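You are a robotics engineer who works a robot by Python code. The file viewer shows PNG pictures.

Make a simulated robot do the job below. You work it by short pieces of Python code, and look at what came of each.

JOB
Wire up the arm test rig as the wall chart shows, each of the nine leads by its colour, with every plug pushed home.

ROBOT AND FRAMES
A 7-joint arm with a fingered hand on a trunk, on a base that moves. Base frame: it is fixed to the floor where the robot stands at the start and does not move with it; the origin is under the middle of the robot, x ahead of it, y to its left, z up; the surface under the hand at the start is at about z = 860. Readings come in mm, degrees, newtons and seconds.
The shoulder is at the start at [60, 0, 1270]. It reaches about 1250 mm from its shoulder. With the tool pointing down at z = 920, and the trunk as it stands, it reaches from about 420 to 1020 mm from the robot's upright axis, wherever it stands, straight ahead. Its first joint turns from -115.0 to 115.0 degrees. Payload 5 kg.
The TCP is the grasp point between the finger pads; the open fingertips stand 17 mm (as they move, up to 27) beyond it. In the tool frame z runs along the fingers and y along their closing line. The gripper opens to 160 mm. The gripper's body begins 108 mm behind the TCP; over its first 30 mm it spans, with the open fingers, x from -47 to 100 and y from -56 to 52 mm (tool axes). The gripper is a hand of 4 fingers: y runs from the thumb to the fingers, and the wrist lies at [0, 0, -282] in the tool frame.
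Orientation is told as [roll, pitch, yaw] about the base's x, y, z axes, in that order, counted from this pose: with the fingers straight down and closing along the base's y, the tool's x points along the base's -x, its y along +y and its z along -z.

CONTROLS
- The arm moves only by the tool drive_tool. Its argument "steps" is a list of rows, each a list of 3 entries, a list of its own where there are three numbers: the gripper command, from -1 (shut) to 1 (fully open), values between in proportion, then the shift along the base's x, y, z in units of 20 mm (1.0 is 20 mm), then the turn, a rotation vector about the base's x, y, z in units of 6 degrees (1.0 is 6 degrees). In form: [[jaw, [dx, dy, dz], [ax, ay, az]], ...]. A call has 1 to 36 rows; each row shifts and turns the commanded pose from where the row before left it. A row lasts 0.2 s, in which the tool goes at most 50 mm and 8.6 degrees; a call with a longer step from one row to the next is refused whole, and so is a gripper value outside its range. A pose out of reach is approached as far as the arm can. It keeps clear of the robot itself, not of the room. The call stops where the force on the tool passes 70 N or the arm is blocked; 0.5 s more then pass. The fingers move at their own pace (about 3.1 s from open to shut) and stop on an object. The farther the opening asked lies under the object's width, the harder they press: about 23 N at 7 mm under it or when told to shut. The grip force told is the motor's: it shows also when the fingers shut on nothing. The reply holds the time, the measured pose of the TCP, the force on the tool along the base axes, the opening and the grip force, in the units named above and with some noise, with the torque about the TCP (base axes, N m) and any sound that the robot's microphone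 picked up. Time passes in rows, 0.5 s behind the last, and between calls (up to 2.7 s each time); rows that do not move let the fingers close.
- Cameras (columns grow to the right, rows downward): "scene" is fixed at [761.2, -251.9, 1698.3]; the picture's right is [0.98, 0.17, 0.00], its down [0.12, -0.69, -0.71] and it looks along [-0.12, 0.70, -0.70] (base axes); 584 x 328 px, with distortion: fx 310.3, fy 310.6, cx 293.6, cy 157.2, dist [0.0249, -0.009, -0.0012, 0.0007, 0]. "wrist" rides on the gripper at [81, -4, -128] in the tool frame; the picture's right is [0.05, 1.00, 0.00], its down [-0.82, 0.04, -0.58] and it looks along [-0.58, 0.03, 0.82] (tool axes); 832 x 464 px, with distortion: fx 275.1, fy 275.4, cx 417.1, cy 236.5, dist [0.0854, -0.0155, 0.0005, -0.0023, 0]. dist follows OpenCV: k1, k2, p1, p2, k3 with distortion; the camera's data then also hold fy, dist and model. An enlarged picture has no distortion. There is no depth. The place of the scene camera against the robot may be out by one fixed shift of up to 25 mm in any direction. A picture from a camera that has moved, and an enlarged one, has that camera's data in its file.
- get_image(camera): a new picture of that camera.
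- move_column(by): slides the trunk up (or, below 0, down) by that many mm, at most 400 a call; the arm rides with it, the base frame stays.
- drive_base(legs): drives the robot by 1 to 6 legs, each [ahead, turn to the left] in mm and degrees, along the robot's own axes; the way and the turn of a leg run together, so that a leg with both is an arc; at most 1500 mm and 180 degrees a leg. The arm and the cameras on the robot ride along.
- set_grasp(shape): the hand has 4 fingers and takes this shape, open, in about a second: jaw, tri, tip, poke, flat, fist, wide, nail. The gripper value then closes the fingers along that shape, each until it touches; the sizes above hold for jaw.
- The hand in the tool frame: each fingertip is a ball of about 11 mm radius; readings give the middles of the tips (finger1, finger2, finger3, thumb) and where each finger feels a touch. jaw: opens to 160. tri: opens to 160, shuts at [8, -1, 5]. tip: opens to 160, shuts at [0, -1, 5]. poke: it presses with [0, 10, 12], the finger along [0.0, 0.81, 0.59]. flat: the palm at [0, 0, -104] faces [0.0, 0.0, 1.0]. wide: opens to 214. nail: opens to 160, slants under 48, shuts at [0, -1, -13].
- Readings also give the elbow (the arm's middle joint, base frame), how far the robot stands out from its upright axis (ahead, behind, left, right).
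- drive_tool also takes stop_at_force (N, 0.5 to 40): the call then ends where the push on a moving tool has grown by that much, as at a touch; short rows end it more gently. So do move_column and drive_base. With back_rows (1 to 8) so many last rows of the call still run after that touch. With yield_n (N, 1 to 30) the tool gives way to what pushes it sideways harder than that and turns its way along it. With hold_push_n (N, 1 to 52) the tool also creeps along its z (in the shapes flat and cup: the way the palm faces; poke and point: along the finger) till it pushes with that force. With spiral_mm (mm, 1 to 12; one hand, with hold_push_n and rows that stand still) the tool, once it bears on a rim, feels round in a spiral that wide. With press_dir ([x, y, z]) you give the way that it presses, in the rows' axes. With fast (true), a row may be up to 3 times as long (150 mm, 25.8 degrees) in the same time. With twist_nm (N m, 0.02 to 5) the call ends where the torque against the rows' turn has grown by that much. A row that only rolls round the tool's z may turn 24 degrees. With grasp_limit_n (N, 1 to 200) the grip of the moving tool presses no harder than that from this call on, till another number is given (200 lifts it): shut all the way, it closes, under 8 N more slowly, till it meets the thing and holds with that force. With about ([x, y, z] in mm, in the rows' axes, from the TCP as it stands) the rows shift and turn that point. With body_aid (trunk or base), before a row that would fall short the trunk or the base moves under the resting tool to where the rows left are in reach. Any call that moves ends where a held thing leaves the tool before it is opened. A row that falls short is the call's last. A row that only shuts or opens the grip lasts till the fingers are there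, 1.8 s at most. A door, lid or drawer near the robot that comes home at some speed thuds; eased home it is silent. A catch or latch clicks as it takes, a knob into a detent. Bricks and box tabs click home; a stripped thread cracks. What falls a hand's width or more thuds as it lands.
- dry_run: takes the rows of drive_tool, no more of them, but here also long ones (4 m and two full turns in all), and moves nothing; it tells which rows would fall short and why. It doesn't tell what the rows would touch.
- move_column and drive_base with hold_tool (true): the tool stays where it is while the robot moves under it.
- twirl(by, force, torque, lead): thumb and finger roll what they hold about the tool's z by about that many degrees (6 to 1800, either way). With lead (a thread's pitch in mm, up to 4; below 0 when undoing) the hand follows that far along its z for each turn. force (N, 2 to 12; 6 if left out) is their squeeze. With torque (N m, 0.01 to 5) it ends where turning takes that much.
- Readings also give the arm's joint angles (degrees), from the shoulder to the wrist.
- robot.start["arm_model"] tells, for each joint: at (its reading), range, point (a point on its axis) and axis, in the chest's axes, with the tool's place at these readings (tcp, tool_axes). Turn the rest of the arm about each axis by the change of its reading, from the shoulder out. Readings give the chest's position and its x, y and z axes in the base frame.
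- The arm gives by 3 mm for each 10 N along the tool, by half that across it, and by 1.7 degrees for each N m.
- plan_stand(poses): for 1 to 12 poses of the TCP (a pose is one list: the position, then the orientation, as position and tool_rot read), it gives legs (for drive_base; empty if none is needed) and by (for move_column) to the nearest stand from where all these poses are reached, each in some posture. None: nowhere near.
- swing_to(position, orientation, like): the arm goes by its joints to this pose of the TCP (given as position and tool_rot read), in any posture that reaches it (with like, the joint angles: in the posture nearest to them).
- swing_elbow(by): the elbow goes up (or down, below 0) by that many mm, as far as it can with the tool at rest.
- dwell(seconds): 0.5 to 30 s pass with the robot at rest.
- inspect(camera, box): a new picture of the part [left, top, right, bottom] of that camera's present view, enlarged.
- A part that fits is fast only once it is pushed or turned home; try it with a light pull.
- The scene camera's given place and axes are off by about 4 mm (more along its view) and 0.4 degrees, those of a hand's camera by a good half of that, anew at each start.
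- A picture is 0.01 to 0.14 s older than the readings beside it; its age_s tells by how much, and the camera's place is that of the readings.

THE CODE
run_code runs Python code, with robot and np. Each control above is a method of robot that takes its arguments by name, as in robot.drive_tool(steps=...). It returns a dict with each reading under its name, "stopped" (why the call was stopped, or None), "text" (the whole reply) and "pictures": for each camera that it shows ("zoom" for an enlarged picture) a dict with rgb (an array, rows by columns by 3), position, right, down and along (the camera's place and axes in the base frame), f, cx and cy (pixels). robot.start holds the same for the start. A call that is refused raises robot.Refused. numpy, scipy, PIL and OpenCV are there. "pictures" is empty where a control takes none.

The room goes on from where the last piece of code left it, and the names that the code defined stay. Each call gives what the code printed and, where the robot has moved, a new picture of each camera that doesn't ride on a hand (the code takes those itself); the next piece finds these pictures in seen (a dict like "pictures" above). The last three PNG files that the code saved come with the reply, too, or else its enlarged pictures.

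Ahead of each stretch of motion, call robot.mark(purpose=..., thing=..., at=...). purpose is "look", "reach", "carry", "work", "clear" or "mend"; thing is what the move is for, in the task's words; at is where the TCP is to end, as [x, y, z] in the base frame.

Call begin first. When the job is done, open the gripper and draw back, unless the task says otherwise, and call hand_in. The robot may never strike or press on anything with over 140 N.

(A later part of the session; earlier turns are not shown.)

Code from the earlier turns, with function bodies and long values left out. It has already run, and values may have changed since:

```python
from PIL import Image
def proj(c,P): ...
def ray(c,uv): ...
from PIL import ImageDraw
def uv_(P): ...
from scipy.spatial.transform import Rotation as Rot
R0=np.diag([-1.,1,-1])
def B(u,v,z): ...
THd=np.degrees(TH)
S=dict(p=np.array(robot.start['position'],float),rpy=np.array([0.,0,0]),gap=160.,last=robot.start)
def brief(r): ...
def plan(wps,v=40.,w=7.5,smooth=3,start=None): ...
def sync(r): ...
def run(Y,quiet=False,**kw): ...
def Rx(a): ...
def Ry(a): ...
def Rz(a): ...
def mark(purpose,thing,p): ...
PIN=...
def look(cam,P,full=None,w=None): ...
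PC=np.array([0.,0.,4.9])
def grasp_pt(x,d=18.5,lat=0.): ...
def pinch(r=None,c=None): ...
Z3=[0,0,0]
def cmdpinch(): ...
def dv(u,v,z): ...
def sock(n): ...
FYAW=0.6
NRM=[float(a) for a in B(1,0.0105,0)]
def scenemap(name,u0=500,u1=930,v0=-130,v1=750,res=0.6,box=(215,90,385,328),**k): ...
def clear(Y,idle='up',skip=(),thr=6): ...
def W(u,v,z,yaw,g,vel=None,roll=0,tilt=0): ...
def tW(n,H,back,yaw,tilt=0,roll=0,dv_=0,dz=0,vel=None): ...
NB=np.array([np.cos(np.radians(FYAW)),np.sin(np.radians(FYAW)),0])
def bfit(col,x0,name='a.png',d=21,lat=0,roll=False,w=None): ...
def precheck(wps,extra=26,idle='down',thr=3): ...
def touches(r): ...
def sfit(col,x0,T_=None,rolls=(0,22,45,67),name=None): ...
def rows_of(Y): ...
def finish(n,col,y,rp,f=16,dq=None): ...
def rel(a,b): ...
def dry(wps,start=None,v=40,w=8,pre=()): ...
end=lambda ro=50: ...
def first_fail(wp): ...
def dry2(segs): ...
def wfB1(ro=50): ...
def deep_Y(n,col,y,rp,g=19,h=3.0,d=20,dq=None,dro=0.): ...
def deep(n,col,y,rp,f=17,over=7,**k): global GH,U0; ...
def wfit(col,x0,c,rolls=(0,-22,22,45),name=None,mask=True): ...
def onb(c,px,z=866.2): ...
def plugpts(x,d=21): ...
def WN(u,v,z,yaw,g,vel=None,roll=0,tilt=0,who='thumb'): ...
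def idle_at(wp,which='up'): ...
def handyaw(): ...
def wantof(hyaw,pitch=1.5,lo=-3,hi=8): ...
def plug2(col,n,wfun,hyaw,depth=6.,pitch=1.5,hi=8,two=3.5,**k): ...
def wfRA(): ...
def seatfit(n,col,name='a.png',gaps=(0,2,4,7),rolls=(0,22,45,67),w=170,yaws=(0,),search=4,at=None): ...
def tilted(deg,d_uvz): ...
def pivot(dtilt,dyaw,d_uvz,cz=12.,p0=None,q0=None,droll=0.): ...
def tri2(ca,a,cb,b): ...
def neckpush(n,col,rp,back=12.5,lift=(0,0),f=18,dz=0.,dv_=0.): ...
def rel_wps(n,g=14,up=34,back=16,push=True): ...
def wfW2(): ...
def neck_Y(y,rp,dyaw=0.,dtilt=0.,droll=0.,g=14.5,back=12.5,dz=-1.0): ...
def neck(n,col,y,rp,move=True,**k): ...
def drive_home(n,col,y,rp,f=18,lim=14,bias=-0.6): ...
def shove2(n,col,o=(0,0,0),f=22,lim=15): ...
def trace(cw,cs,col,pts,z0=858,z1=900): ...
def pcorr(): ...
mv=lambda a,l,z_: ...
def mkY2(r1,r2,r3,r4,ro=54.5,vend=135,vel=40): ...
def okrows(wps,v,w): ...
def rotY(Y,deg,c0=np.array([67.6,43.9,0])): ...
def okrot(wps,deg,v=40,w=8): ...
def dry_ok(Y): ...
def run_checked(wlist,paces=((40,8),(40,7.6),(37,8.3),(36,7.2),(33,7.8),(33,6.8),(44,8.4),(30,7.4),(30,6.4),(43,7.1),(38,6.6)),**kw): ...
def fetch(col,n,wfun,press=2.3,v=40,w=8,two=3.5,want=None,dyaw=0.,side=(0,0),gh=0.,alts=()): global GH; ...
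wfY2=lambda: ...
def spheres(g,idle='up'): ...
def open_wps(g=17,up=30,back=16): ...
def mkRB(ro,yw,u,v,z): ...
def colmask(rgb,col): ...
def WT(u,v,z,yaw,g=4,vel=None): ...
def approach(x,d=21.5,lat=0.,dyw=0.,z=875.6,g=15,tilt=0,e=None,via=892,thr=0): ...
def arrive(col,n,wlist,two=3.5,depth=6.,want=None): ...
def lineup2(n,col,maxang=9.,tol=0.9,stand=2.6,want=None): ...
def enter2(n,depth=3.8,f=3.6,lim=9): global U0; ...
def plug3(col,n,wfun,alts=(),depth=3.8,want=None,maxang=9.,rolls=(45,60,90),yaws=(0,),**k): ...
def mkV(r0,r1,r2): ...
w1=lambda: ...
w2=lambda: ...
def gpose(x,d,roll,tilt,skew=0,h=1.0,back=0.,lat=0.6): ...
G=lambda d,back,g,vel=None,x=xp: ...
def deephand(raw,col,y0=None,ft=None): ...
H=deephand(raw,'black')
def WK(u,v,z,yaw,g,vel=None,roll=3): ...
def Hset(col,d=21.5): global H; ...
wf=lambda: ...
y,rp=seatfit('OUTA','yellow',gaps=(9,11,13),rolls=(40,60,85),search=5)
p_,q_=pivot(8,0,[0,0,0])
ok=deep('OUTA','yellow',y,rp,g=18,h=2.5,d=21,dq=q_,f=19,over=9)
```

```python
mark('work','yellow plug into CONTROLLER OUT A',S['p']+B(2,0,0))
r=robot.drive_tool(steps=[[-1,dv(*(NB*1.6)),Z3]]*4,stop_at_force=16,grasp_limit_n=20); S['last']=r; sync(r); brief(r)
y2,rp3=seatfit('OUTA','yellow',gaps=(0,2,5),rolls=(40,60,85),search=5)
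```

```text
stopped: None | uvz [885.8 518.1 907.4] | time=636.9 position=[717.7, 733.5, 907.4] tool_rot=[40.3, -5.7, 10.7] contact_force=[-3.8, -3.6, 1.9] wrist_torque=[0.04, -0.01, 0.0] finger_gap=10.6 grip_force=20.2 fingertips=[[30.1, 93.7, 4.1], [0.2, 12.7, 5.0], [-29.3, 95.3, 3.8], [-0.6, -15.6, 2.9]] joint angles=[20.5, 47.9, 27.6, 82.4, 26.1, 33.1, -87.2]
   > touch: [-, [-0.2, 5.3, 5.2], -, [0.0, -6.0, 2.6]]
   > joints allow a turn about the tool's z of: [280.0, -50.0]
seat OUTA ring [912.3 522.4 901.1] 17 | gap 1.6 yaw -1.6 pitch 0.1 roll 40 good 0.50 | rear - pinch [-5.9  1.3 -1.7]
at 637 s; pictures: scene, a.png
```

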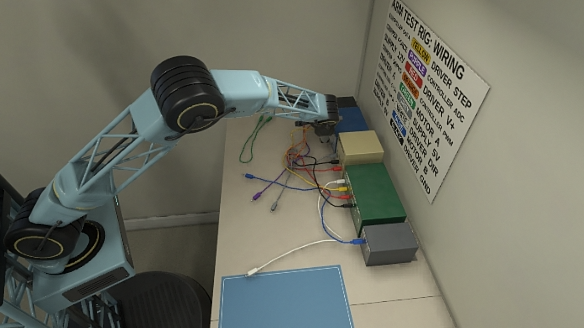

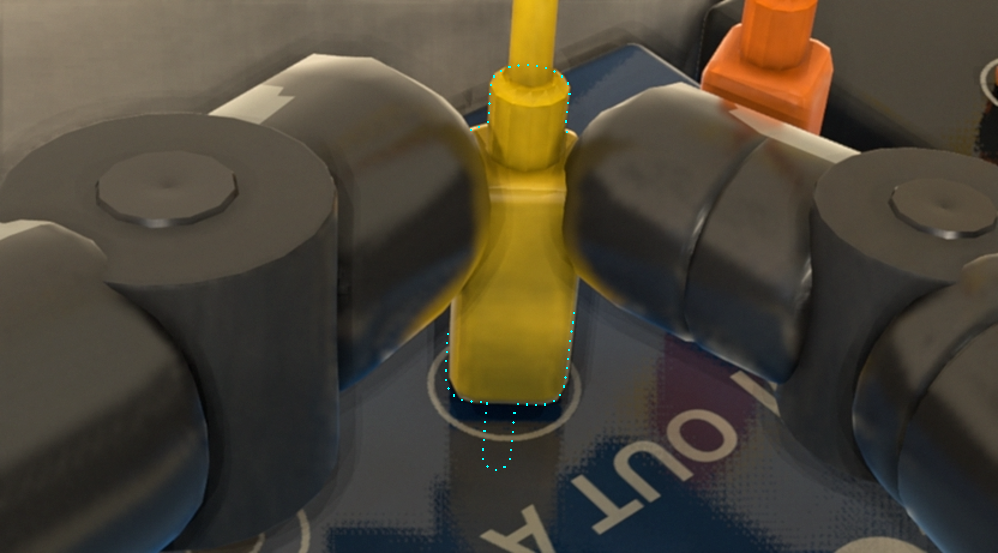

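```python
r=robot.drive_tool(steps=[[-1,dv(*(NB*1.6)),Z3]]*5,stop_at_force=16,grasp_limit_n=20); S['last']=r; sync(r); brief(r)
y2,rp3=seatfit('OUTA','yellow',gaps=(0,2,5),rolls=(40,60,85),search=5)
```

```text
stopped: None | uvz [888.5 517.6 907.9] | time=638.2 position=[720.4, 733.7, 907.9] tool_rot=[40.3, -5.4, 11.1] contact_force=[-18.4, -9.2, 2.2] wrist_torque=[-0.05, 0.04, 0.06] finger_gap=11.2 grip_force=20.7 fingertips=[[30.1, 93.7, 4.1], [0.2, 12.7, 5.0], [-29.3, 95.3, 3.8], [0.2, -15.8, 2.8]] joint angles=[20.3, 48.3, 27.5, 81.6, 25.8, 34.0, -86.9]
   > touch: [-, [-0.1, 6.3, 4.5], -, [-1.3, -5.5, 2.9]]
   > joints allow a turn about the tool's z of: [280.0, -50.0]
seat OUTA ring [912.3 521.7 900.7] 16 | gap 0.9 yaw -1.9 pitch 0.3 roll 40 good 0.51 | rear - pinch [-6.2  1.5 -2.2]
at 638 s; pictures: scene, a.png
```

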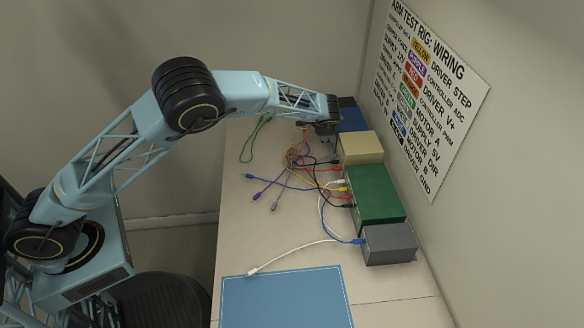

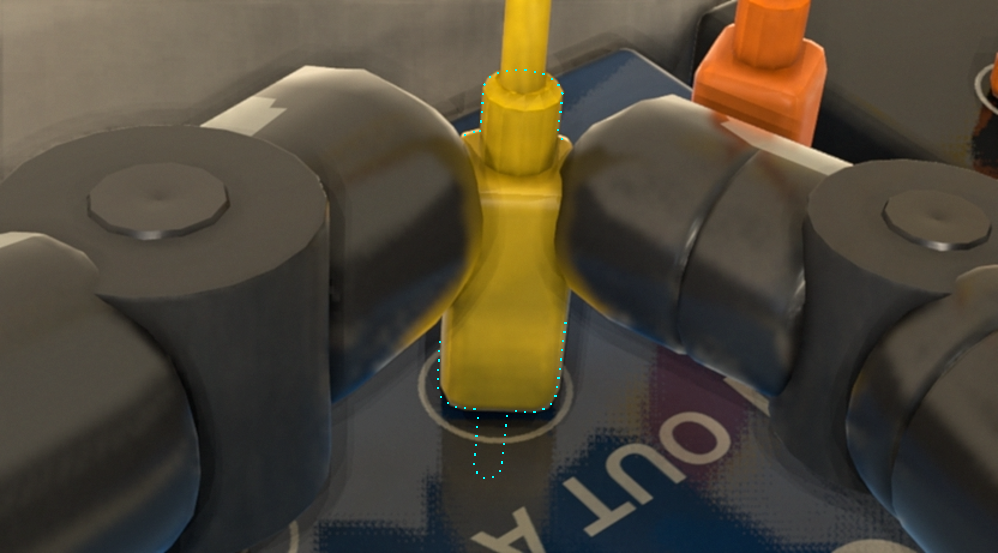

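```python
T=scenemap('a.png',u0=520,u1=930,v0=-100,v1=680,res=0.62)
xs=sfit('grey',[664,168,-115],T,name='c.png'); print(PIN['grey'])
```

```text
scene fit grey [ 665.9  166.7  866.3 -116.1    0.     1. ] [(0.18, 1), (0.15, 22), (0.18, -38), (0.15, -22)]
(np.float64(9.549238911067572), np.float64(2.793845638417862))
at 638 s; pictures: a.png, c.png
```

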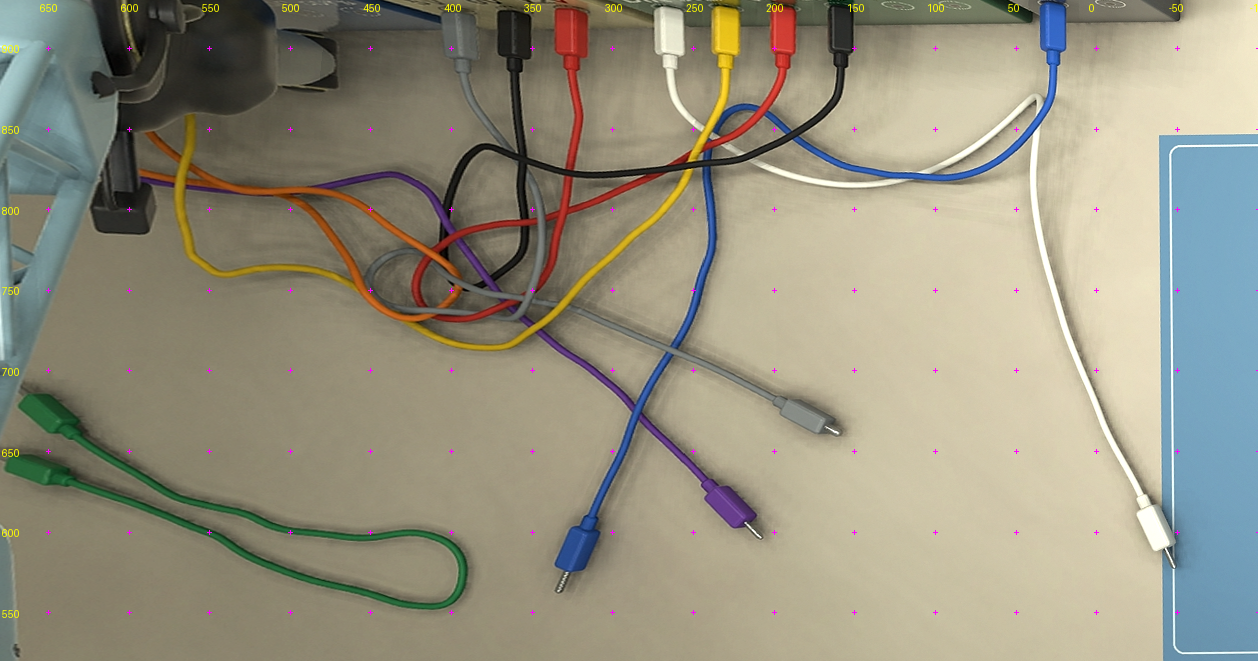

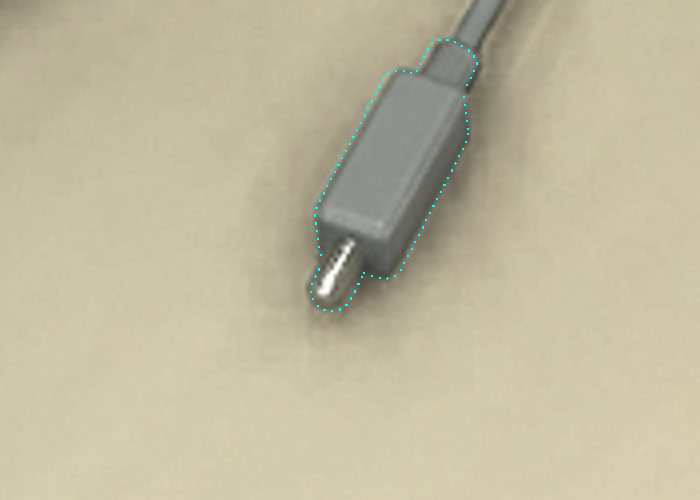

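```python
Hy=H; Hset('grey')
def homepose(n,ro,ti,yw=0,d=21,h=2.5):
    Rb=Rz(FYAW+yw)@Rx(ro)@Ry(-ti); R=Rz(THd)@Rb@R0; P=sock(n)+[-d,0,0]+Rb@np.array([0,0.6,h]); q=Rot.from_matrix(R@R0.T).as_euler('xyz',degrees=True)
    return np.r_[B(*P)-R@PC,q,8]
for ro in (38,41,44):
    for ti in (3,5,7):
        p,q=tW('5VIN',H,-3,0,ti,ro)[:2]; print('entry',ro,ti,end=' '); clear([np.r_[p,q,10]],'down',thr=8)
for ro in (38,41,44):
    for ti in (9,12): print('home',ro,ti,end=' '); clear([homepose('5VIN',ro,ti)],'both',thr=8)
H=Hy
```

```text
entry 38 3 clear: {'supply': (-1.7, 'thenar', 0), 'controller': (-3.7, 'idle', 0)} of 1
entry 38 5 clear: {'supply': (3.1, 'thenar', 0), 'controller': (-3.7, 'idle', 0), 'plug OUTA': (7.4, 'nail', 0)} of 1
entry 38 7 clear: {'supply': (7.8, 'thenar', 0), 'controller': (-3.8, 'idle', 0), 'plug OUTA': (6.7, 'nail', 0)} of 1
entry 41 3 clear: {'supply': (-1.7, 'thenar', 0), 'controller': (0.0, 'idle', 0)} of 1
entry 41 5 clear: {'supply': (1.8, 'palm', 0), 'controller': (-0.0, 'idle', 0), 'plug OUTA': (7.6, 'nail', 0)} of 1
entry 41 7 clear: {'supply': (4.8, 'palm', 0), 'controller': (-0.0, 'idle', 0), 'plug OUTA': (6.9, 'nail', 0)} of 1
entry 44 3 clear: {'supply': (-6.6, 'palm', 0), 'controller': (3.6, 'idle', 0)} of 1
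entry 44 5 clear: {'supply': (-3.3, 'palm', 0), 'controller': (3.5, 'idle', 0), 'plug OUTA': (7.8, 'nail', 0)} of 1
entry 44 7 clear: {'supply': (0.5, 'palm', 0), 'controller': (3.5, 'idle', 0), 'plug OUTA': (7.1, 'nail', 0)} of 1
home 38 9 clear: {'supply': (5.3, 'thenar', 0), 'controller': (-2.6, 'idle', 0), 'plug OUTA': (7.3, 'finger', 0)} of 1
home 38 12 clear: {'controller': (-1.4, 'idle', 0), 'plug OUTA': (7.3, 'finger', 0)} of 1
home 41 9 clear: {'supply': (3.4, 'palm', 0), 'controller': (1.0, 'idle', 0), 'plug OUTA': (7.6, 'nail', 0)} of 1
home 41 12 clear: {'controller': (2.2, 'idle', 0), 'plug OUTA': (7.7, 'nail', 0)} of 1
home 44 9 clear: {'supply': (-1.4, 'palm', 0), 'controller': (4.5, 'idle', 0), 'plug OUTA': (7.8, 'nail', 0)} of 1
home 44 12 clear: {'supply': (4.7, 'palm', 0), 'controller': (5.6, 'idle', 0), 'plug OUTA': (7.8, 'nail', 0)} of 1
at 638 s; pictures: none, as the robot has not moved
```

```python
w0=open_wps(g=18,up=30,back=16); nb=np.array(NRM)
p0=S['p'].copy(); print(uv_(p0)-uv_(S['last']['position']))
wps=[(p0-nb*4,S['rpy'],0,4)]+[(w_[0]-nb*4,)+tuple(w_[1:]) for w_ in w0]
g_=grasp_pt(xs,21.5)+[2,2]
wps+=[W(810,480,965,-8,15,roll=18,tilt=4),W(740,330,960,-62,15),W(g_[0]+4,g_[1]+10,925,-108,15,tilt=2),W(g_[0],g_[1],903,xs[3],15,14,tilt=2.5)]
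Y=plan(wps,v=40,w=8); clear(Y[1:],'up',thr=6); print(len(Y)); ok=dry_ok(Y[:37]); print(ok)
if ok and len(Y)<=37:
    mark('clear','yellow plug in CONTROLLER OUT A',wps[3][0]); r=run(Y[:8],quiet=True)
    mark('reach','grey plug',wps[-1][0]); r=run(Y[7:],grasp_limit_n=9)
    x,off,dy,cw=bfit('grey',np.r_[xs[0]+2,xs[1]+2,866.2,xs[3],0,0],'a.png',d=21.5,roll=True,w=200)
```

```text
[ 3.02632328  0.60279962 -0.33      ]
clear: {'plug OUTA': (-6.1, 'thumb', 0)} of 25
26
True
stopped: None | uvz [682.5 189.5 906.8] | time=644.2 position=[608.3, 362.9, 906.8] tool_rot=[0.1, -3.2, -101.0] contact_force=[-0.5, -0.3, 0.0] wrist_torque=[-0.02, 0.01, 0.02] finger_gap=14.4 grip_force=0.0 fingertips=[[30.3, 124.2, -14.9], [0.4, 18.0, 6.0], [-30.7, 122.9, -13.1], [-0.1, -19.7, 3.3]] joint angles=[-12.8, 24.2, -27.4, 114.0, 11.5, 46.8, 30.6]
   > joints allow a turn about the tool's z of: [70.0, -220.0]
   err [ 4.5  2.6 -1.1] rows 18
bench fit grey [ 6.673e+02  1.720e+02  8.661e+02 -1.182e+02  1.000e-01 -4.000e-01] good 0.18 off [-4.9 -0.2] = ahead/left [ 2.5 -4.2] dyaw -2.0 pinch [682.4 191.1 900.8]
at 644 s; pictures: scene, a.png
```

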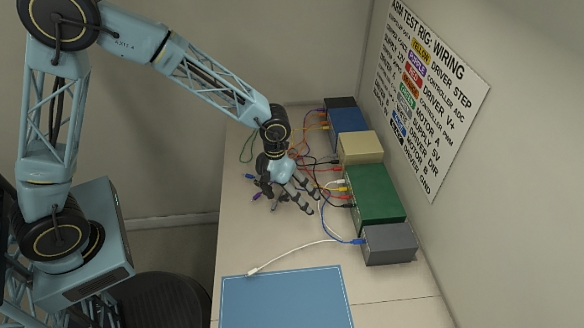

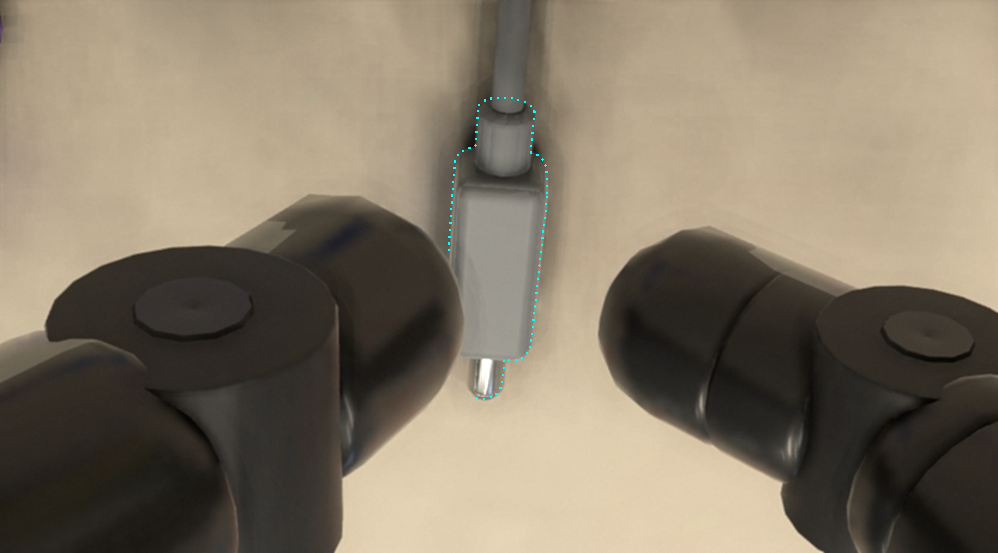

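```python
S['p']=np.array(S['last']['position'])+[0,0,0.6]
wps=approach(x,d=21.5,lat=1.0,z=877.5,tilt=2.5,via=890)
r=run(plan(wps,smooth=1),quiet=True)
x,off,dy,cw=bfit('grey',x,None,d=21.5,lat=1.0,w=200)
z=pinch(c=cw)[2]
r=run(plan([(S['p']+B(off[0]*0.9,off[1]*0.9,-1.2),S['rpy']+[0,0,dy*(abs(dy)>2)],15,2.2),(S['p']+B(off[0]*0.9,off[1]*0.9,871.5-z),S['rpy']+[0,0,dy*(abs(dy)>2)],15,2.5)],smooth=1),stop_at_force=2.5)
x,off,dy,cw=bfit('grey',x,'a.png',d=21.5,lat=1.0,w=200)
```

```text
bench fit grey [ 6.670e+02  1.707e+02  8.660e+02 -1.179e+02 -1.000e-01 -4.000e-01] good 0.19 off [-0.1  1.4] = ahead/left [-1.2 -0.7] dyaw 0.5 pinch [678.  187.8 880. ]
stopped: stopped in row 4: the force on the tool changed by as much as was asked; the commanded pose now lies on the row's line, as far along as the tool got | uvz [679.  189.5 879.4] | time=646.9 position=[604.9, 361.9, 879.4] tool_rot=[0.0, -3.1, -103.0] contact_force=[-0.1, 0.2, 1.1] wrist_torque=[0.02, 0.01, -0.04] finger_gap=14.4 grip_force=0.1 fingertips=[[30.3, 124.2, -14.9], [0.4, 18.0, 6.0], [-30.7, 122.9, -13.1], [-0.1, -19.7, 3.3]] joint angles=[-12.4, 26.1, -26.9, 115.3, 13.1, 43.9, 31.4]
   > touch: [-, -, -, [8.3, -23.1, 18.9]]
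   > joints allow a turn about the tool's z of: [80.0, -200.0]
   > stopped in row 4: the force on the tool changed by as much as was asked; the commanded pose now lies on the row's line, as far along as the tool got
   err [0. 0. 0.] rows 4
bench fit grey [ 6.678e+02  1.697e+02  8.662e+02 -1.180e+02  0.000e+00 -7.000e-01] good 0.21 off [-0.5 -0.4] = ahead/left [ 0.6 -0.2] dyaw 0.5 pinch [679.2 188.6 875.7]
at 647 s; pictures: scene, a.png
```

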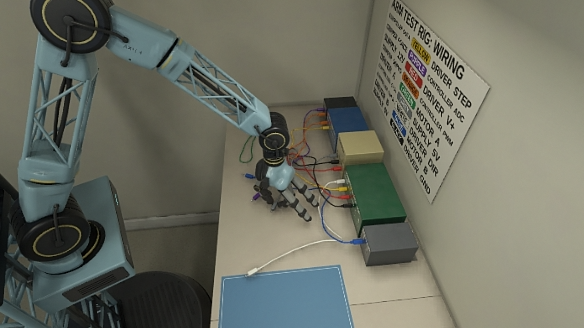

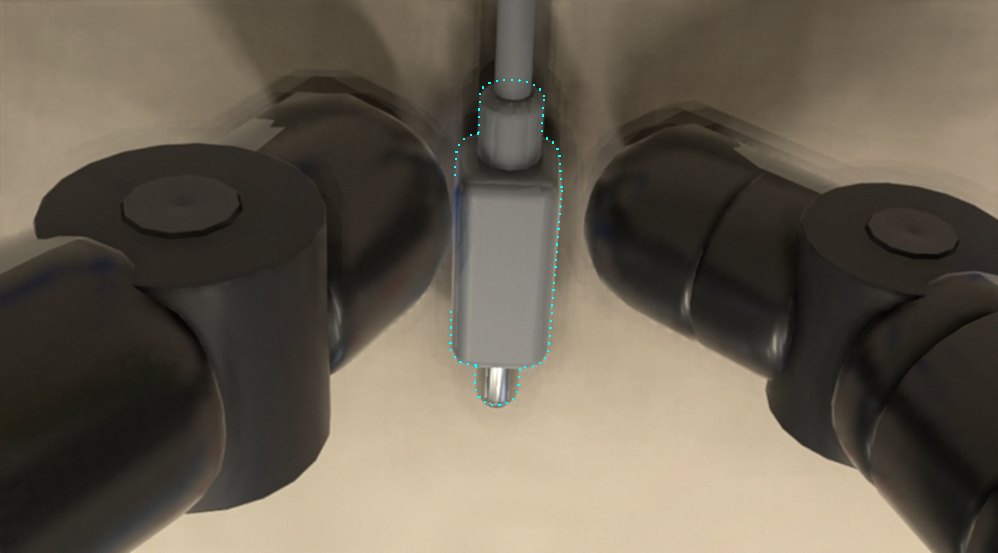

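```python
Hset('grey'); H['tip']=np.array([31.0,-0.6,-13.6])
wf=lambda:[W(692,212,918,-105,0,22,tilt=3),W(750,345,936,-55,0,roll=8,tilt=4),tW('5VIN',H,52,-8,7,32,dv_=-14,dz=30),tW('5VIN',H,20,0,7,42.5,dz=7,vel=18),tW('5VIN',H,7,0,7,42.5,vel=8)]
print(precheck(wf(),extra=10,thr=1))
```

```text
clear: {'controller': (6.2, 'idle', 20)} of 21
22 rows
True
at 647 s; pictures: scene
```

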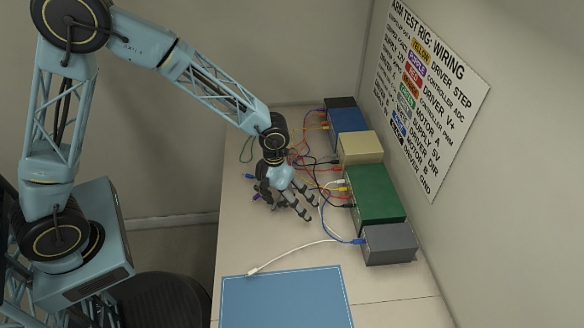

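```python
y,rp=plug3('grey','5VIN',wf,depth=4.0,rolls=(42,60,85),press=3.6,maxang=10)
```

```text
lifted: t 648.9 stopped None gap 12.0 grip 9.0 [[30.5, 95.6, 4.8], [0.2, 13.6, 4.8], [-29.7, 98.4, 3.6], [0.8, -17.1, 3.0]] [None, [0.3, 5.3, 4.6], None, [0.1, -7.3, 6.0]]
pace 40 8 21
carried: t 653.2 stopped stopped in row 16: the held thing left the tool; the commanded pose is now the measured one gap 0.1 grip 1.1 force [ 0.7 -0.9 -0.8] [None, None, None, None] [[30.4, 124.5, -14.0], [0.5, 9.5, 5.9], [-29.6, 124.0, -13.0], [-0.2, -12.9, 4.1]]
CARRY ENDED
stopped: stopped in row 16: the held thing left the tool; the commanded pose is now the measured one | uvz [811.3 451.  939.5] | time=653.2 position=[663.5, 649.1, 939.5] tool_rot=[26.7, -6.2, -4.6] contact_force=[0.9, -0.7, -0.8] wrist_torque=[0.07, 0.09, 0.03] finger_gap=0.1 grip_force=1.1 fingertips=[[30.4, 124.5, -14.0], [0.5, 9.5, 5.9], [-29.6, 124.0, -13.0], [-0.2, -12.9, 4.1]] joint angles=[7.4, 31.2, 10.3, 98.5, 19.0, 28.6, -61.0]
   > joints allow a turn about the tool's z of: [220.0, -110.0]
   > stopped in row 16: the held thing left the tool; the commanded pose is now the measured one
at 653 s; pictures: scene, a.png
```

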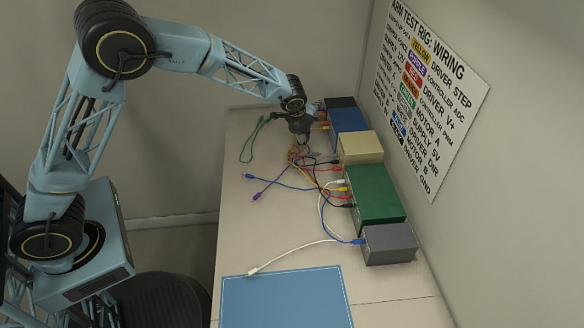

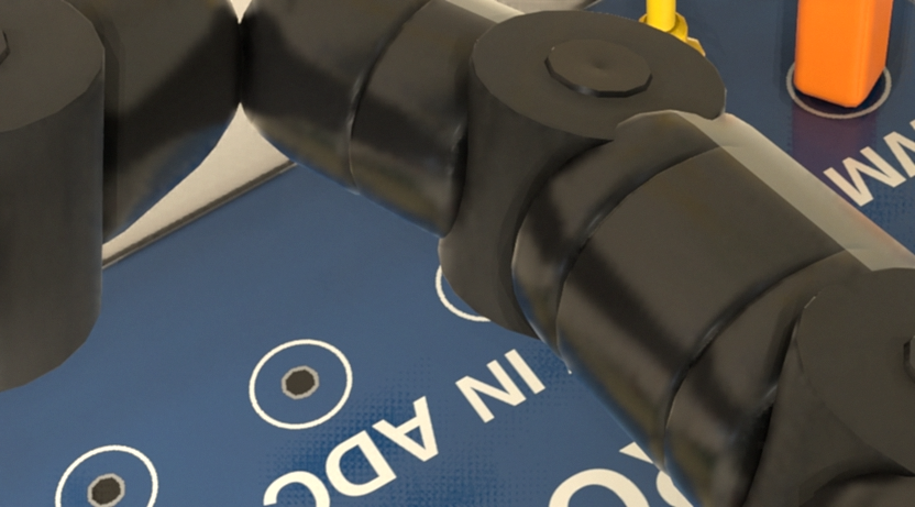

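```python
T=scenemap('a.png',u0=640,u1=930,v0=200,v1=620,res=0.35,grid=20)
f=robot.get_image(camera='wrist')['pictures']['wrist']; Image.fromarray(np.clip(f['rgb']*1.3,0,255).astype(np.uint8)).save('b.png')
cs=look('scene',[800,400,885],w=60); Image.fromarray(np.clip(cs['rgb']*1.4,0,255).astype(np.uint8)).resize((1168,654),Image.BICUBIC).save('c.png')
```

```text
at 653 s; pictures: a.png, b.png, c.png
```

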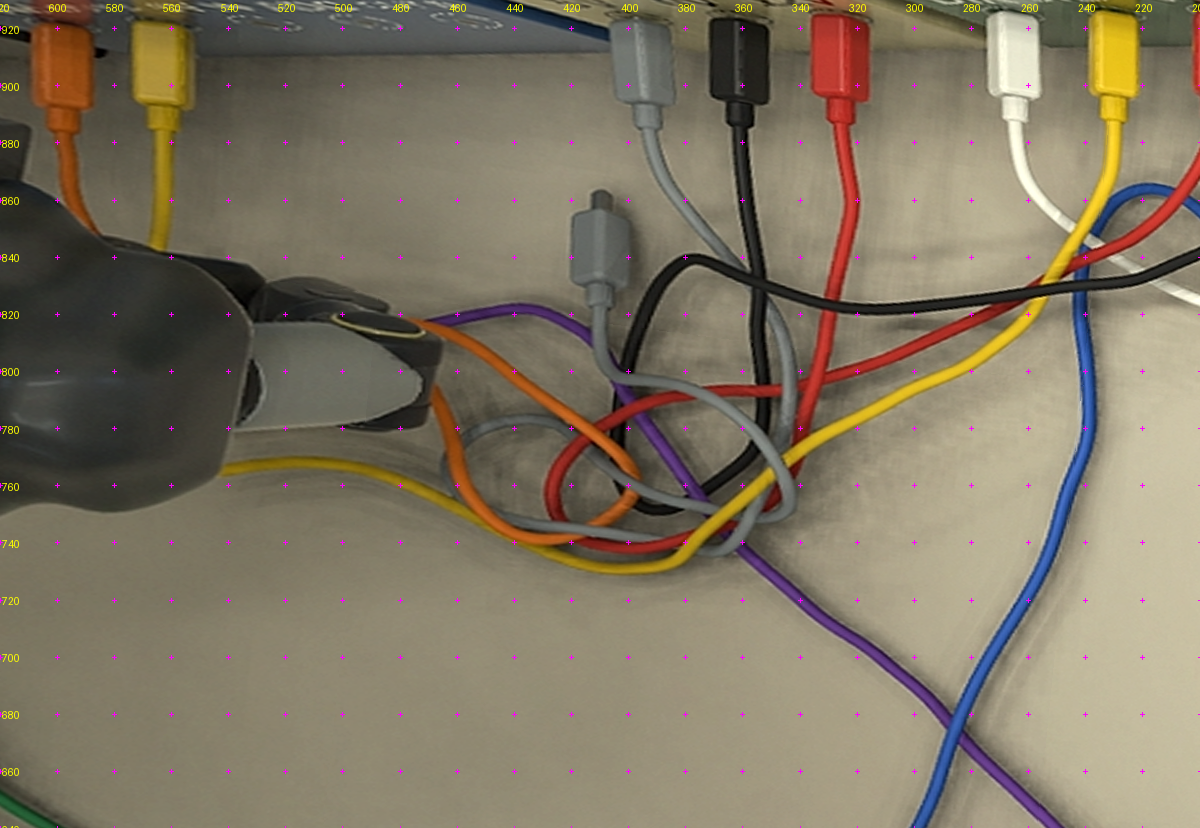

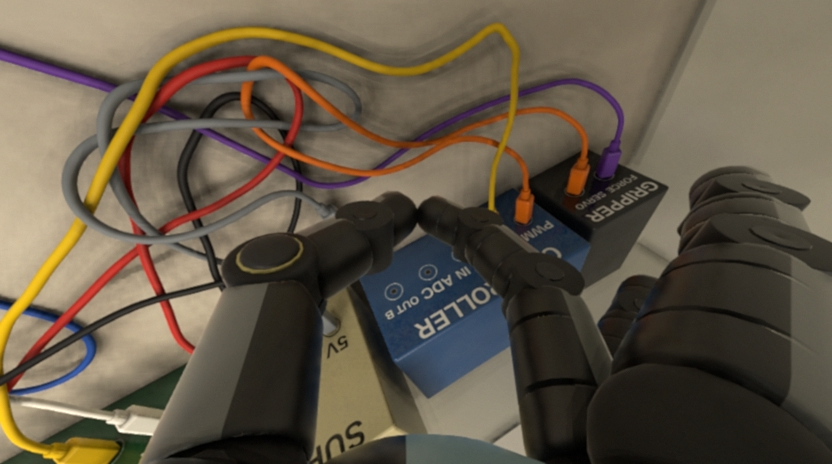

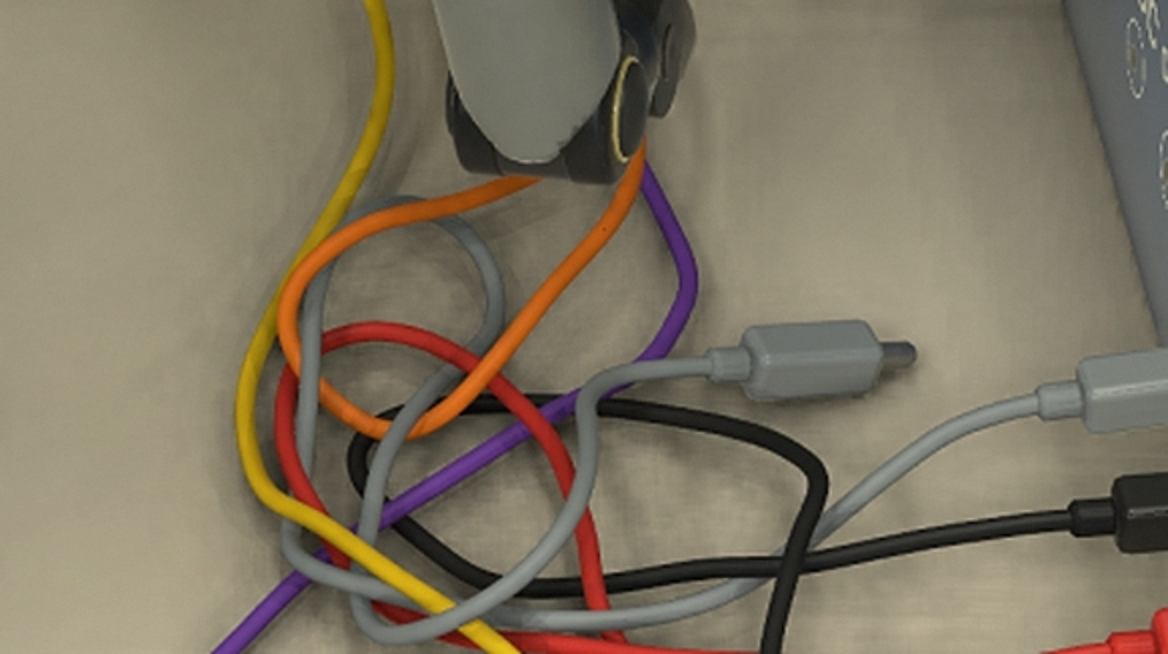

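```python
cw=look('wrist',[785,380,880],full=f,w=300); Image.fromarray(np.clip(cw['rgb']*1.4,0,255).astype(np.uint8)).save('b.png')
cs=look('scene',[790,385,885],w=50); Image.fromarray(np.clip(cs['rgb']*1.4,0,255).astype(np.uint8)).resize((1168,654),Image.BICUBIC).save('c.png')
```

```text
at 653 s; pictures: b.png, c.png
```

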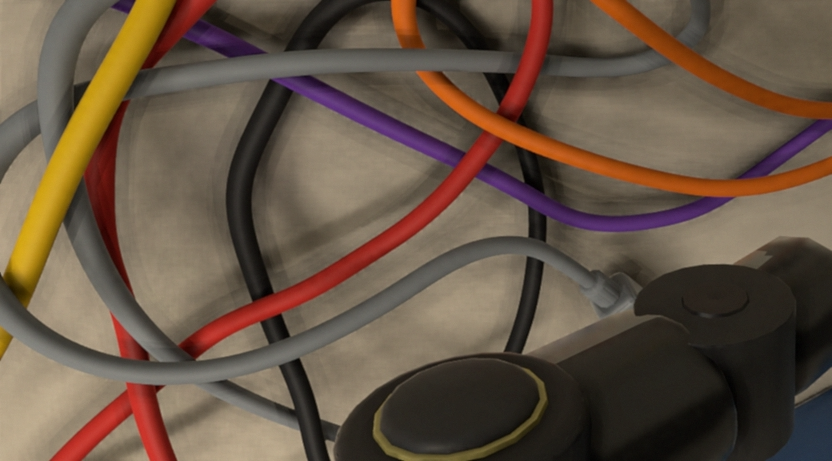

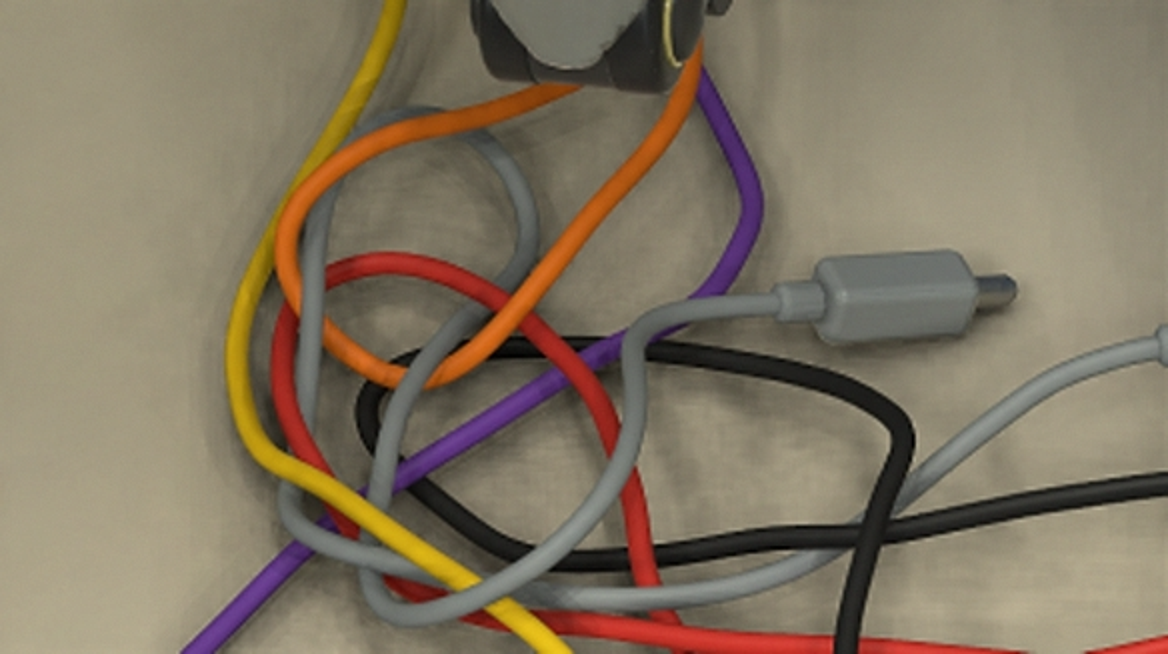

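```python
def curve3(ca,pa,cb,pb,n=60):
    """two hand-picked polylines of one cord -> points in the bench frame"""
    from scipy.interpolate import splprep,splev
    tb,_=splprep(np.array(pb,float).T,s=0,k=3); Q=np.array(splev(np.linspace(0,1,300),tb)).T; Rb=[ray(cb,q) for q in Q]; out=[]
    for a in pa:
        o1,d1=ray(ca,a); best_=None
        for o2,d2 in Rb:
            t=np.linalg.lstsq(np.stack([d1,-d2],1),o2-o1,rcond=None)[0]; P1=o1+d1*t[0]; e=np.linalg.norm(P1-o2-d2*t[1])
            if 858<P1[2]<960 and (best_ is None or e<best_[0]): best_=(e,uv_(P1))
        out.append(best_); print(a,None if best_ is None else (best_[1].round(1),round(best_[0],2)))
    return out
ps=np.array([(778,304),(720,306),(665,317),(637,350),(634,410),(618,475),(572,540),(510,583),(450,610),(400,614),(372,585)])/2
o_=curve3(cw,[(590,282),(560,260),(520,247),(470,257),(420,282),(360,318),(300,347),(240,366),(160,374),(80,358),(20,322)],cs,ps)
xg=sfit('grey',[856,410,0],T,name='a.png')
```

```text
(590, 282) (array([821.8, 405.2, 870.3]), np.float64(0.07))
(560, 260) (array([810.5, 402.6, 873.6]), np.float64(0.12))
(520, 247) (array([801.6, 397.3, 876.1]), np.float64(0.11))
(470, 257) (array([796.9, 388.2, 879.4]), np.float64(0.0))
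(420, 282) (array([794.7, 378.3, 883.9]), np.float64(0.09))
(360, 318) (array([793.3, 366.5, 889.1]), np.float64(0.05))
(300, 347) (array([791.8, 355.8, 892.2]), np.float64(0.07))
(240, 366) (array([789.1, 346.7, 894. ]), np.float64(0.06))
(160, 374) (array([783.9, 336.6, 894.1]), np.float64(0.14))
(80, 358) (array([776.3, 329.6, 892.3]), np.float64(0.13))
(20, 322) (array([768.2, 326.8, 889. ]), np.float64(0.15))
scene fit grey [854.1 408.1 867.8  16.5   0.   18.6] [(0.15, 1), (0.15, 19), (0.11, -42), (0.14, -17)]
at 653 s; pictures: a.png
```

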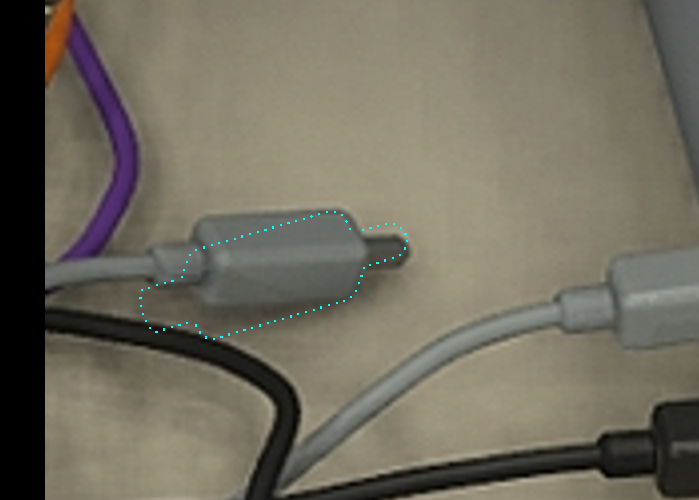

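```python
wps=[W(800,420,948,25,14,roll=8),W(792.5,364,925,78,17,18),W(792.5,361,903,82,17,9)]
Y=plan(wps,v=30,w=8); clear(Y[1:],'up',thr=10)
mark('mend','grey lead, to draw slack for it',W(792.5,361,890,82,0)[0])
r=run_checked([wps],grasp_limit_n=12)
cw=look('wrist',[792,361,890],w=200); I=Image.fromarray(np.clip(cw['rgb']*1.4,0,255).astype(np.uint8)); D=ImageDraw.Draw(I)
for e_,P in o_:
    a,b=proj(cw,B(*P))[0]; D.ellipse([a-2,b-2,a+2,b+2],fill=(255,0,255))
I.save('b.png'); print(pinch(c=cw),cmdpinch())
```

```text
clear: {} of 18
pace 40 8 18
stopped: None | uvz [792.7 361.1 906.8] | time=657.4 position=[669.3, 557.5, 906.8] tool_rot=[0.0, 0.2, 96.9] contact_force=[0.7, -0.3, 0.3] wrist_torque=[0.0, -0.02, 0.02] finger_gap=16.1 grip_force=0.1 fingertips=[[30.8, 125.1, -14.9], [0.1, 18.8, 6.2], [-29.9, 113.9, -6.1], [0.2, -21.6, 4.0]] joint angles=[15.1, 37.9, 22.5, 89.1, -16.5, 56.3, -134.1]
   > joints allow a turn about the tool's z of: [270.0, -40.0]
   err [ 0.1  0.2 -1.1] rows 18
[793.92286206 361.66373811 903.81649151] [792.5 361.  903. ]
at 657 s; pictures: scene, b.png
```

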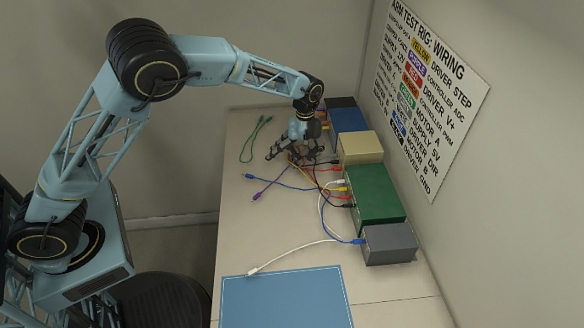

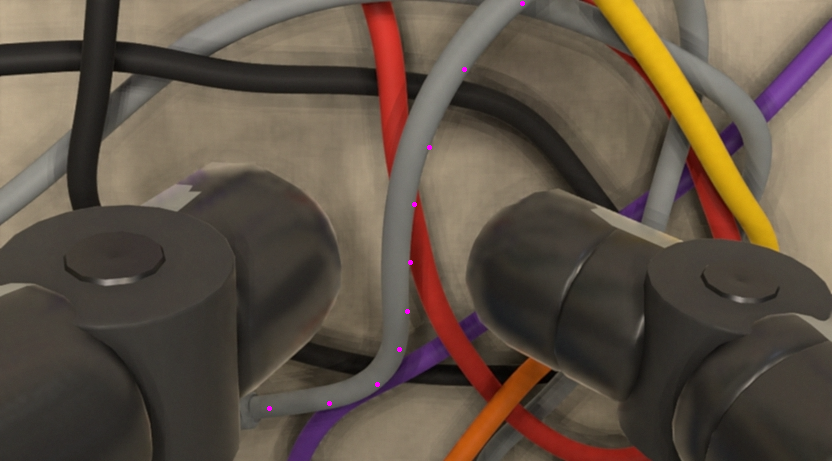

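```python
Y=plan([(S['p']+B(0.8,0,-13.2),S['rpy'],15,5),(S['p']+B(0.8,0,-13.2),S['rpy'],0)],smooth=1); Y=np.vstack([Y,Y[-1:]])
r=run(Y,grasp_limit_n=14)
if touches(r)[1] is not None and touches(r)[3] is not None:
    wps=[W(792,385,935,78,0,12),W(785,450,975,65,0,12),W(770,500,985,60,0,12)]
    mark('mend','grey lead, drawing slack',wps[-1][0])
    r=run(plan(wps,smooth=1),stop_at_force=4)
cs=look('scene',[790,420,920],w=100); Image.fromarray(np.clip(cs['rgb']*1.4,0,255).astype(np.uint8)).resize((1168,654),Image.BICUBIC).save('c.png')
f=robot.get_image(camera='wrist')['pictures']['wrist']; Image.fromarray(np.clip(f['rgb']*1.3,0,255).astype(np.uint8)).save('b.png')
```

```text
stopped: None | uvz [793.  359.4 895.1] | time=659.8 position=[670.1, 555.9, 895.1] tool_rot=[0.0, 0.2, 96.8] contact_force=[0.0, -1.5, 0.6] wrist_torque=[0.01, -0.04, -0.02] finger_gap=0.1 grip_force=14.0 fingertips=[[30.2, 118.2, -9.5], [0.6, 8.2, 7.5], [-30.1, 119.2, -10.3], [0.0, -9.1, 4.5]] joint angles=[15.1, 38.7, 22.3, 89.6, -16.9, 55.1, -133.8]
   > mean force: [-0.05, 0.29, 0.18]
   > joints allow a turn about the tool's z of: [260.0, -40.0]
   err [ 0.2 -1.6  0.4] rows 6
at 660 s; pictures: scene, c.png, b.png
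```

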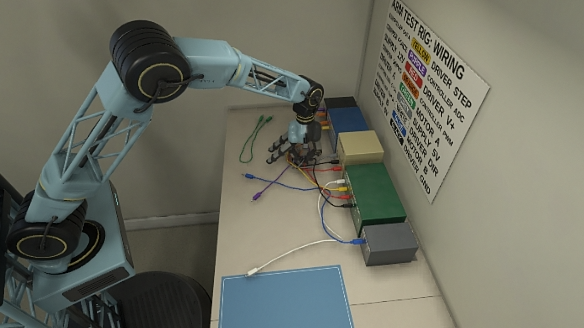

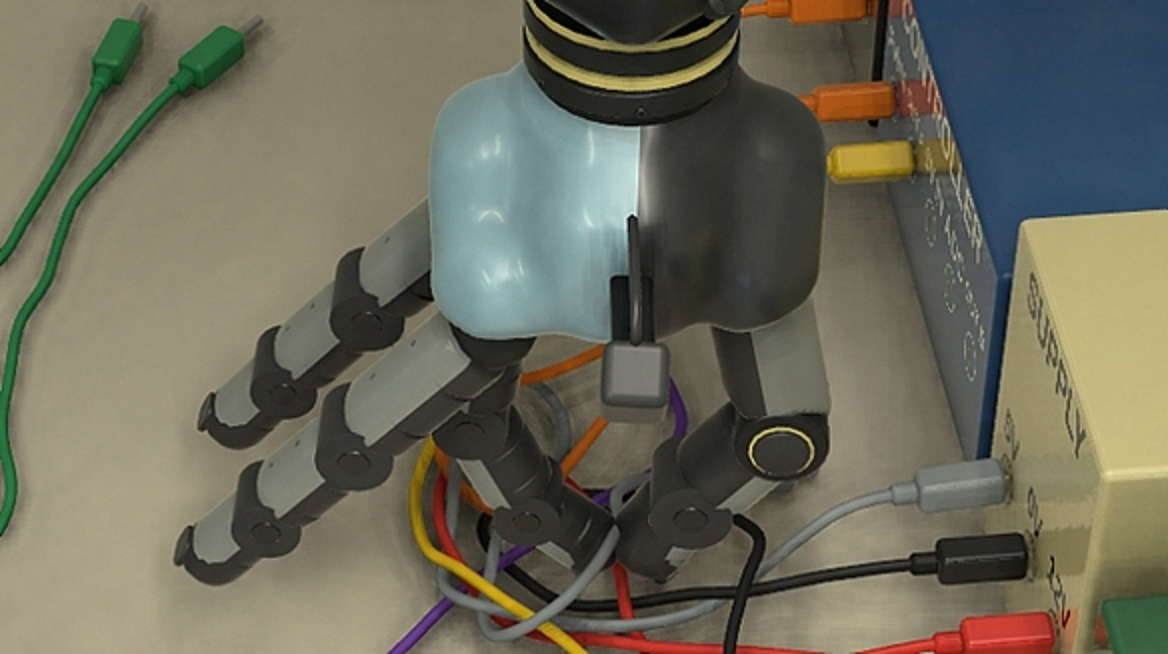

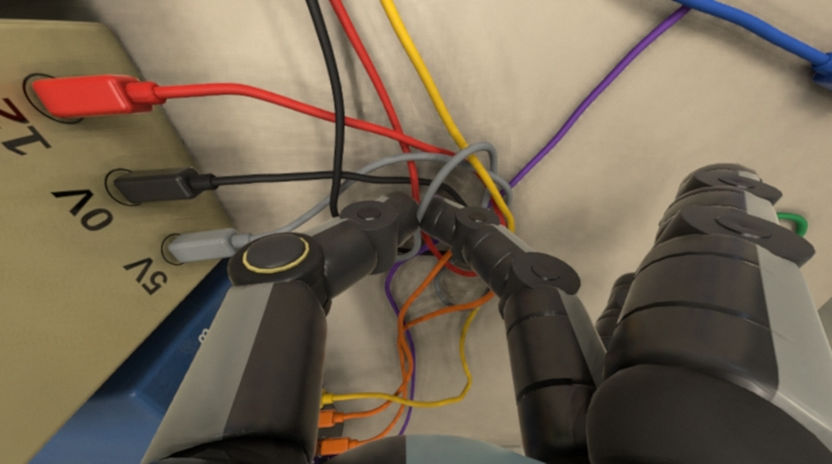

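```python
wps=[W(792,385,935,78,0,12),W(785,450,975,65,0,12),W(770,500,985,60,0,12)]
mark('mend','grey lead, drawing slack',wps[-1][0])
r=run(plan(wps,smooth=1),stop_at_force=4)
cs=look('scene',[790,420,920],w=100); Image.fromarray(np.clip(cs['rgb']*1.4,0,255).astype(np.uint8)).resize((1168,654),Image.BICUBIC).save('c.png')
f=robot.get_image(camera='wrist')['pictures']['wrist']; Image.fromarray(np.clip(f['rgb']*1.3,0,255).astype(np.uint8)).save('b.png')
```

```text
stopped: None | uvz [770.3 500.1 990. ] | time=667.4 position=[611.0, 685.6, 990.0] tool_rot=[-0.1, 0.1, 75.1] contact_force=[0.6, 0.6, -1.9] wrist_torque=[0.03, -0.04, 0.02] finger_gap=0.1 grip_force=14.9 fingertips=[[29.6, 94.8, 4.4], [0.6, 8.2, 7.5], [-30.0, 95.3, 5.1], [0.0, -9.1, 4.5]] joint angles=[0.9, 38.8, 18.3, 75.2, -12.4, 68.0, -106.5]
   > joints allow a turn about the tool's z of: [210.0, -90.0]
   err [0.2 0.1 0.1] rows 16
at 668 s; pictures: scene, c.png, b.png
```

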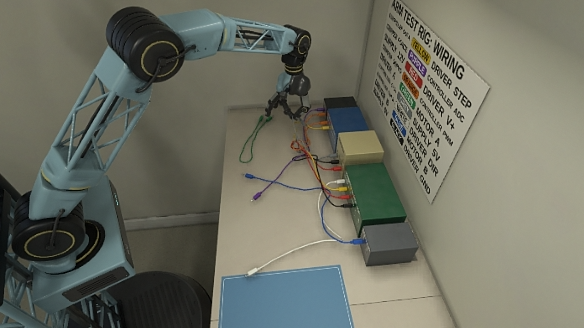

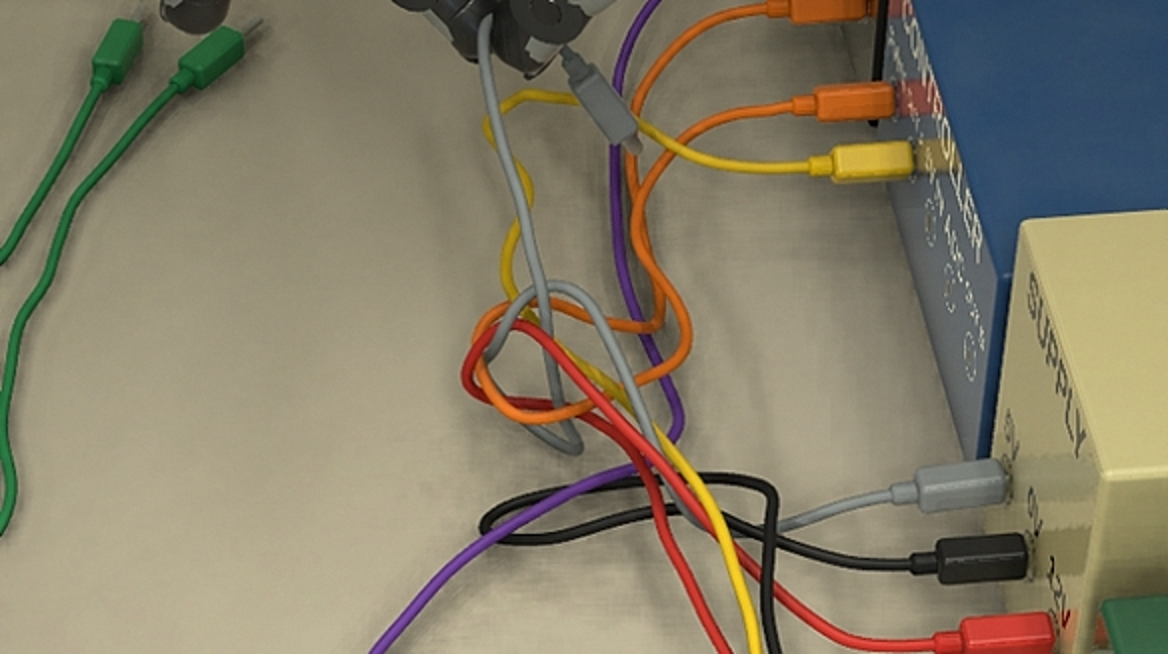

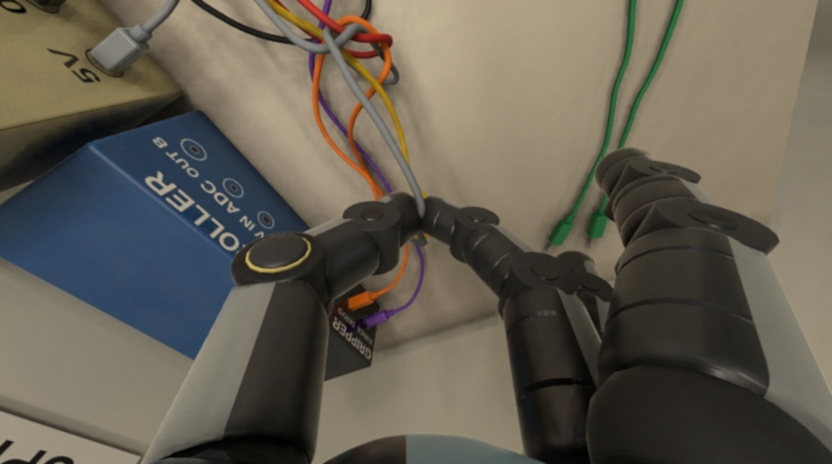

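```python
wps=[W(735,548,975,50,0,10)]
mark('mend','grey lead, drawing slack',wps[-1][0])
r=run(plan(wps,smooth=1),stop_at_force=3)
cs=look('scene',[770,470,920],w=110); Image.fromarray(np.clip(cs['rgb']*1.4,0,255).astype(np.uint8)).resize((1168,654),Image.BICUBIC).save('c.png')
f=robot.get_image(camera='wrist')['pictures']['wrist']; Image.fromarray(np.clip(f['rgb']*1.3,0,255).astype(np.uint8)).save('b.png')
```

```text
stopped: None | uvz [734.7 547.9 979.7] | time=670.6 position=[564.1, 722.4, 979.7] tool_rot=[-0.2, 0.4, 64.9] contact_force=[1.0, -0.6, -0.5] wrist_torque=[-0.04, 0.01, 0.01] finger_gap=0.1 grip_force=13.5 fingertips=[[29.6, 94.8, 4.4], [0.6, 8.2, 7.5], [-30.0, 95.3, 5.1], [0.0, -9.1, 4.5]] joint angles=[-4.6, 39.4, 16.3, 75.2, -11.4, 67.3, -92.8]
   > joints allow a turn about the tool's z of: [170.0, -100.0]
   err [-0.2 -0.1 -0.2] rows 7
at 671 s; pictures: scene, c.png, b.png
```

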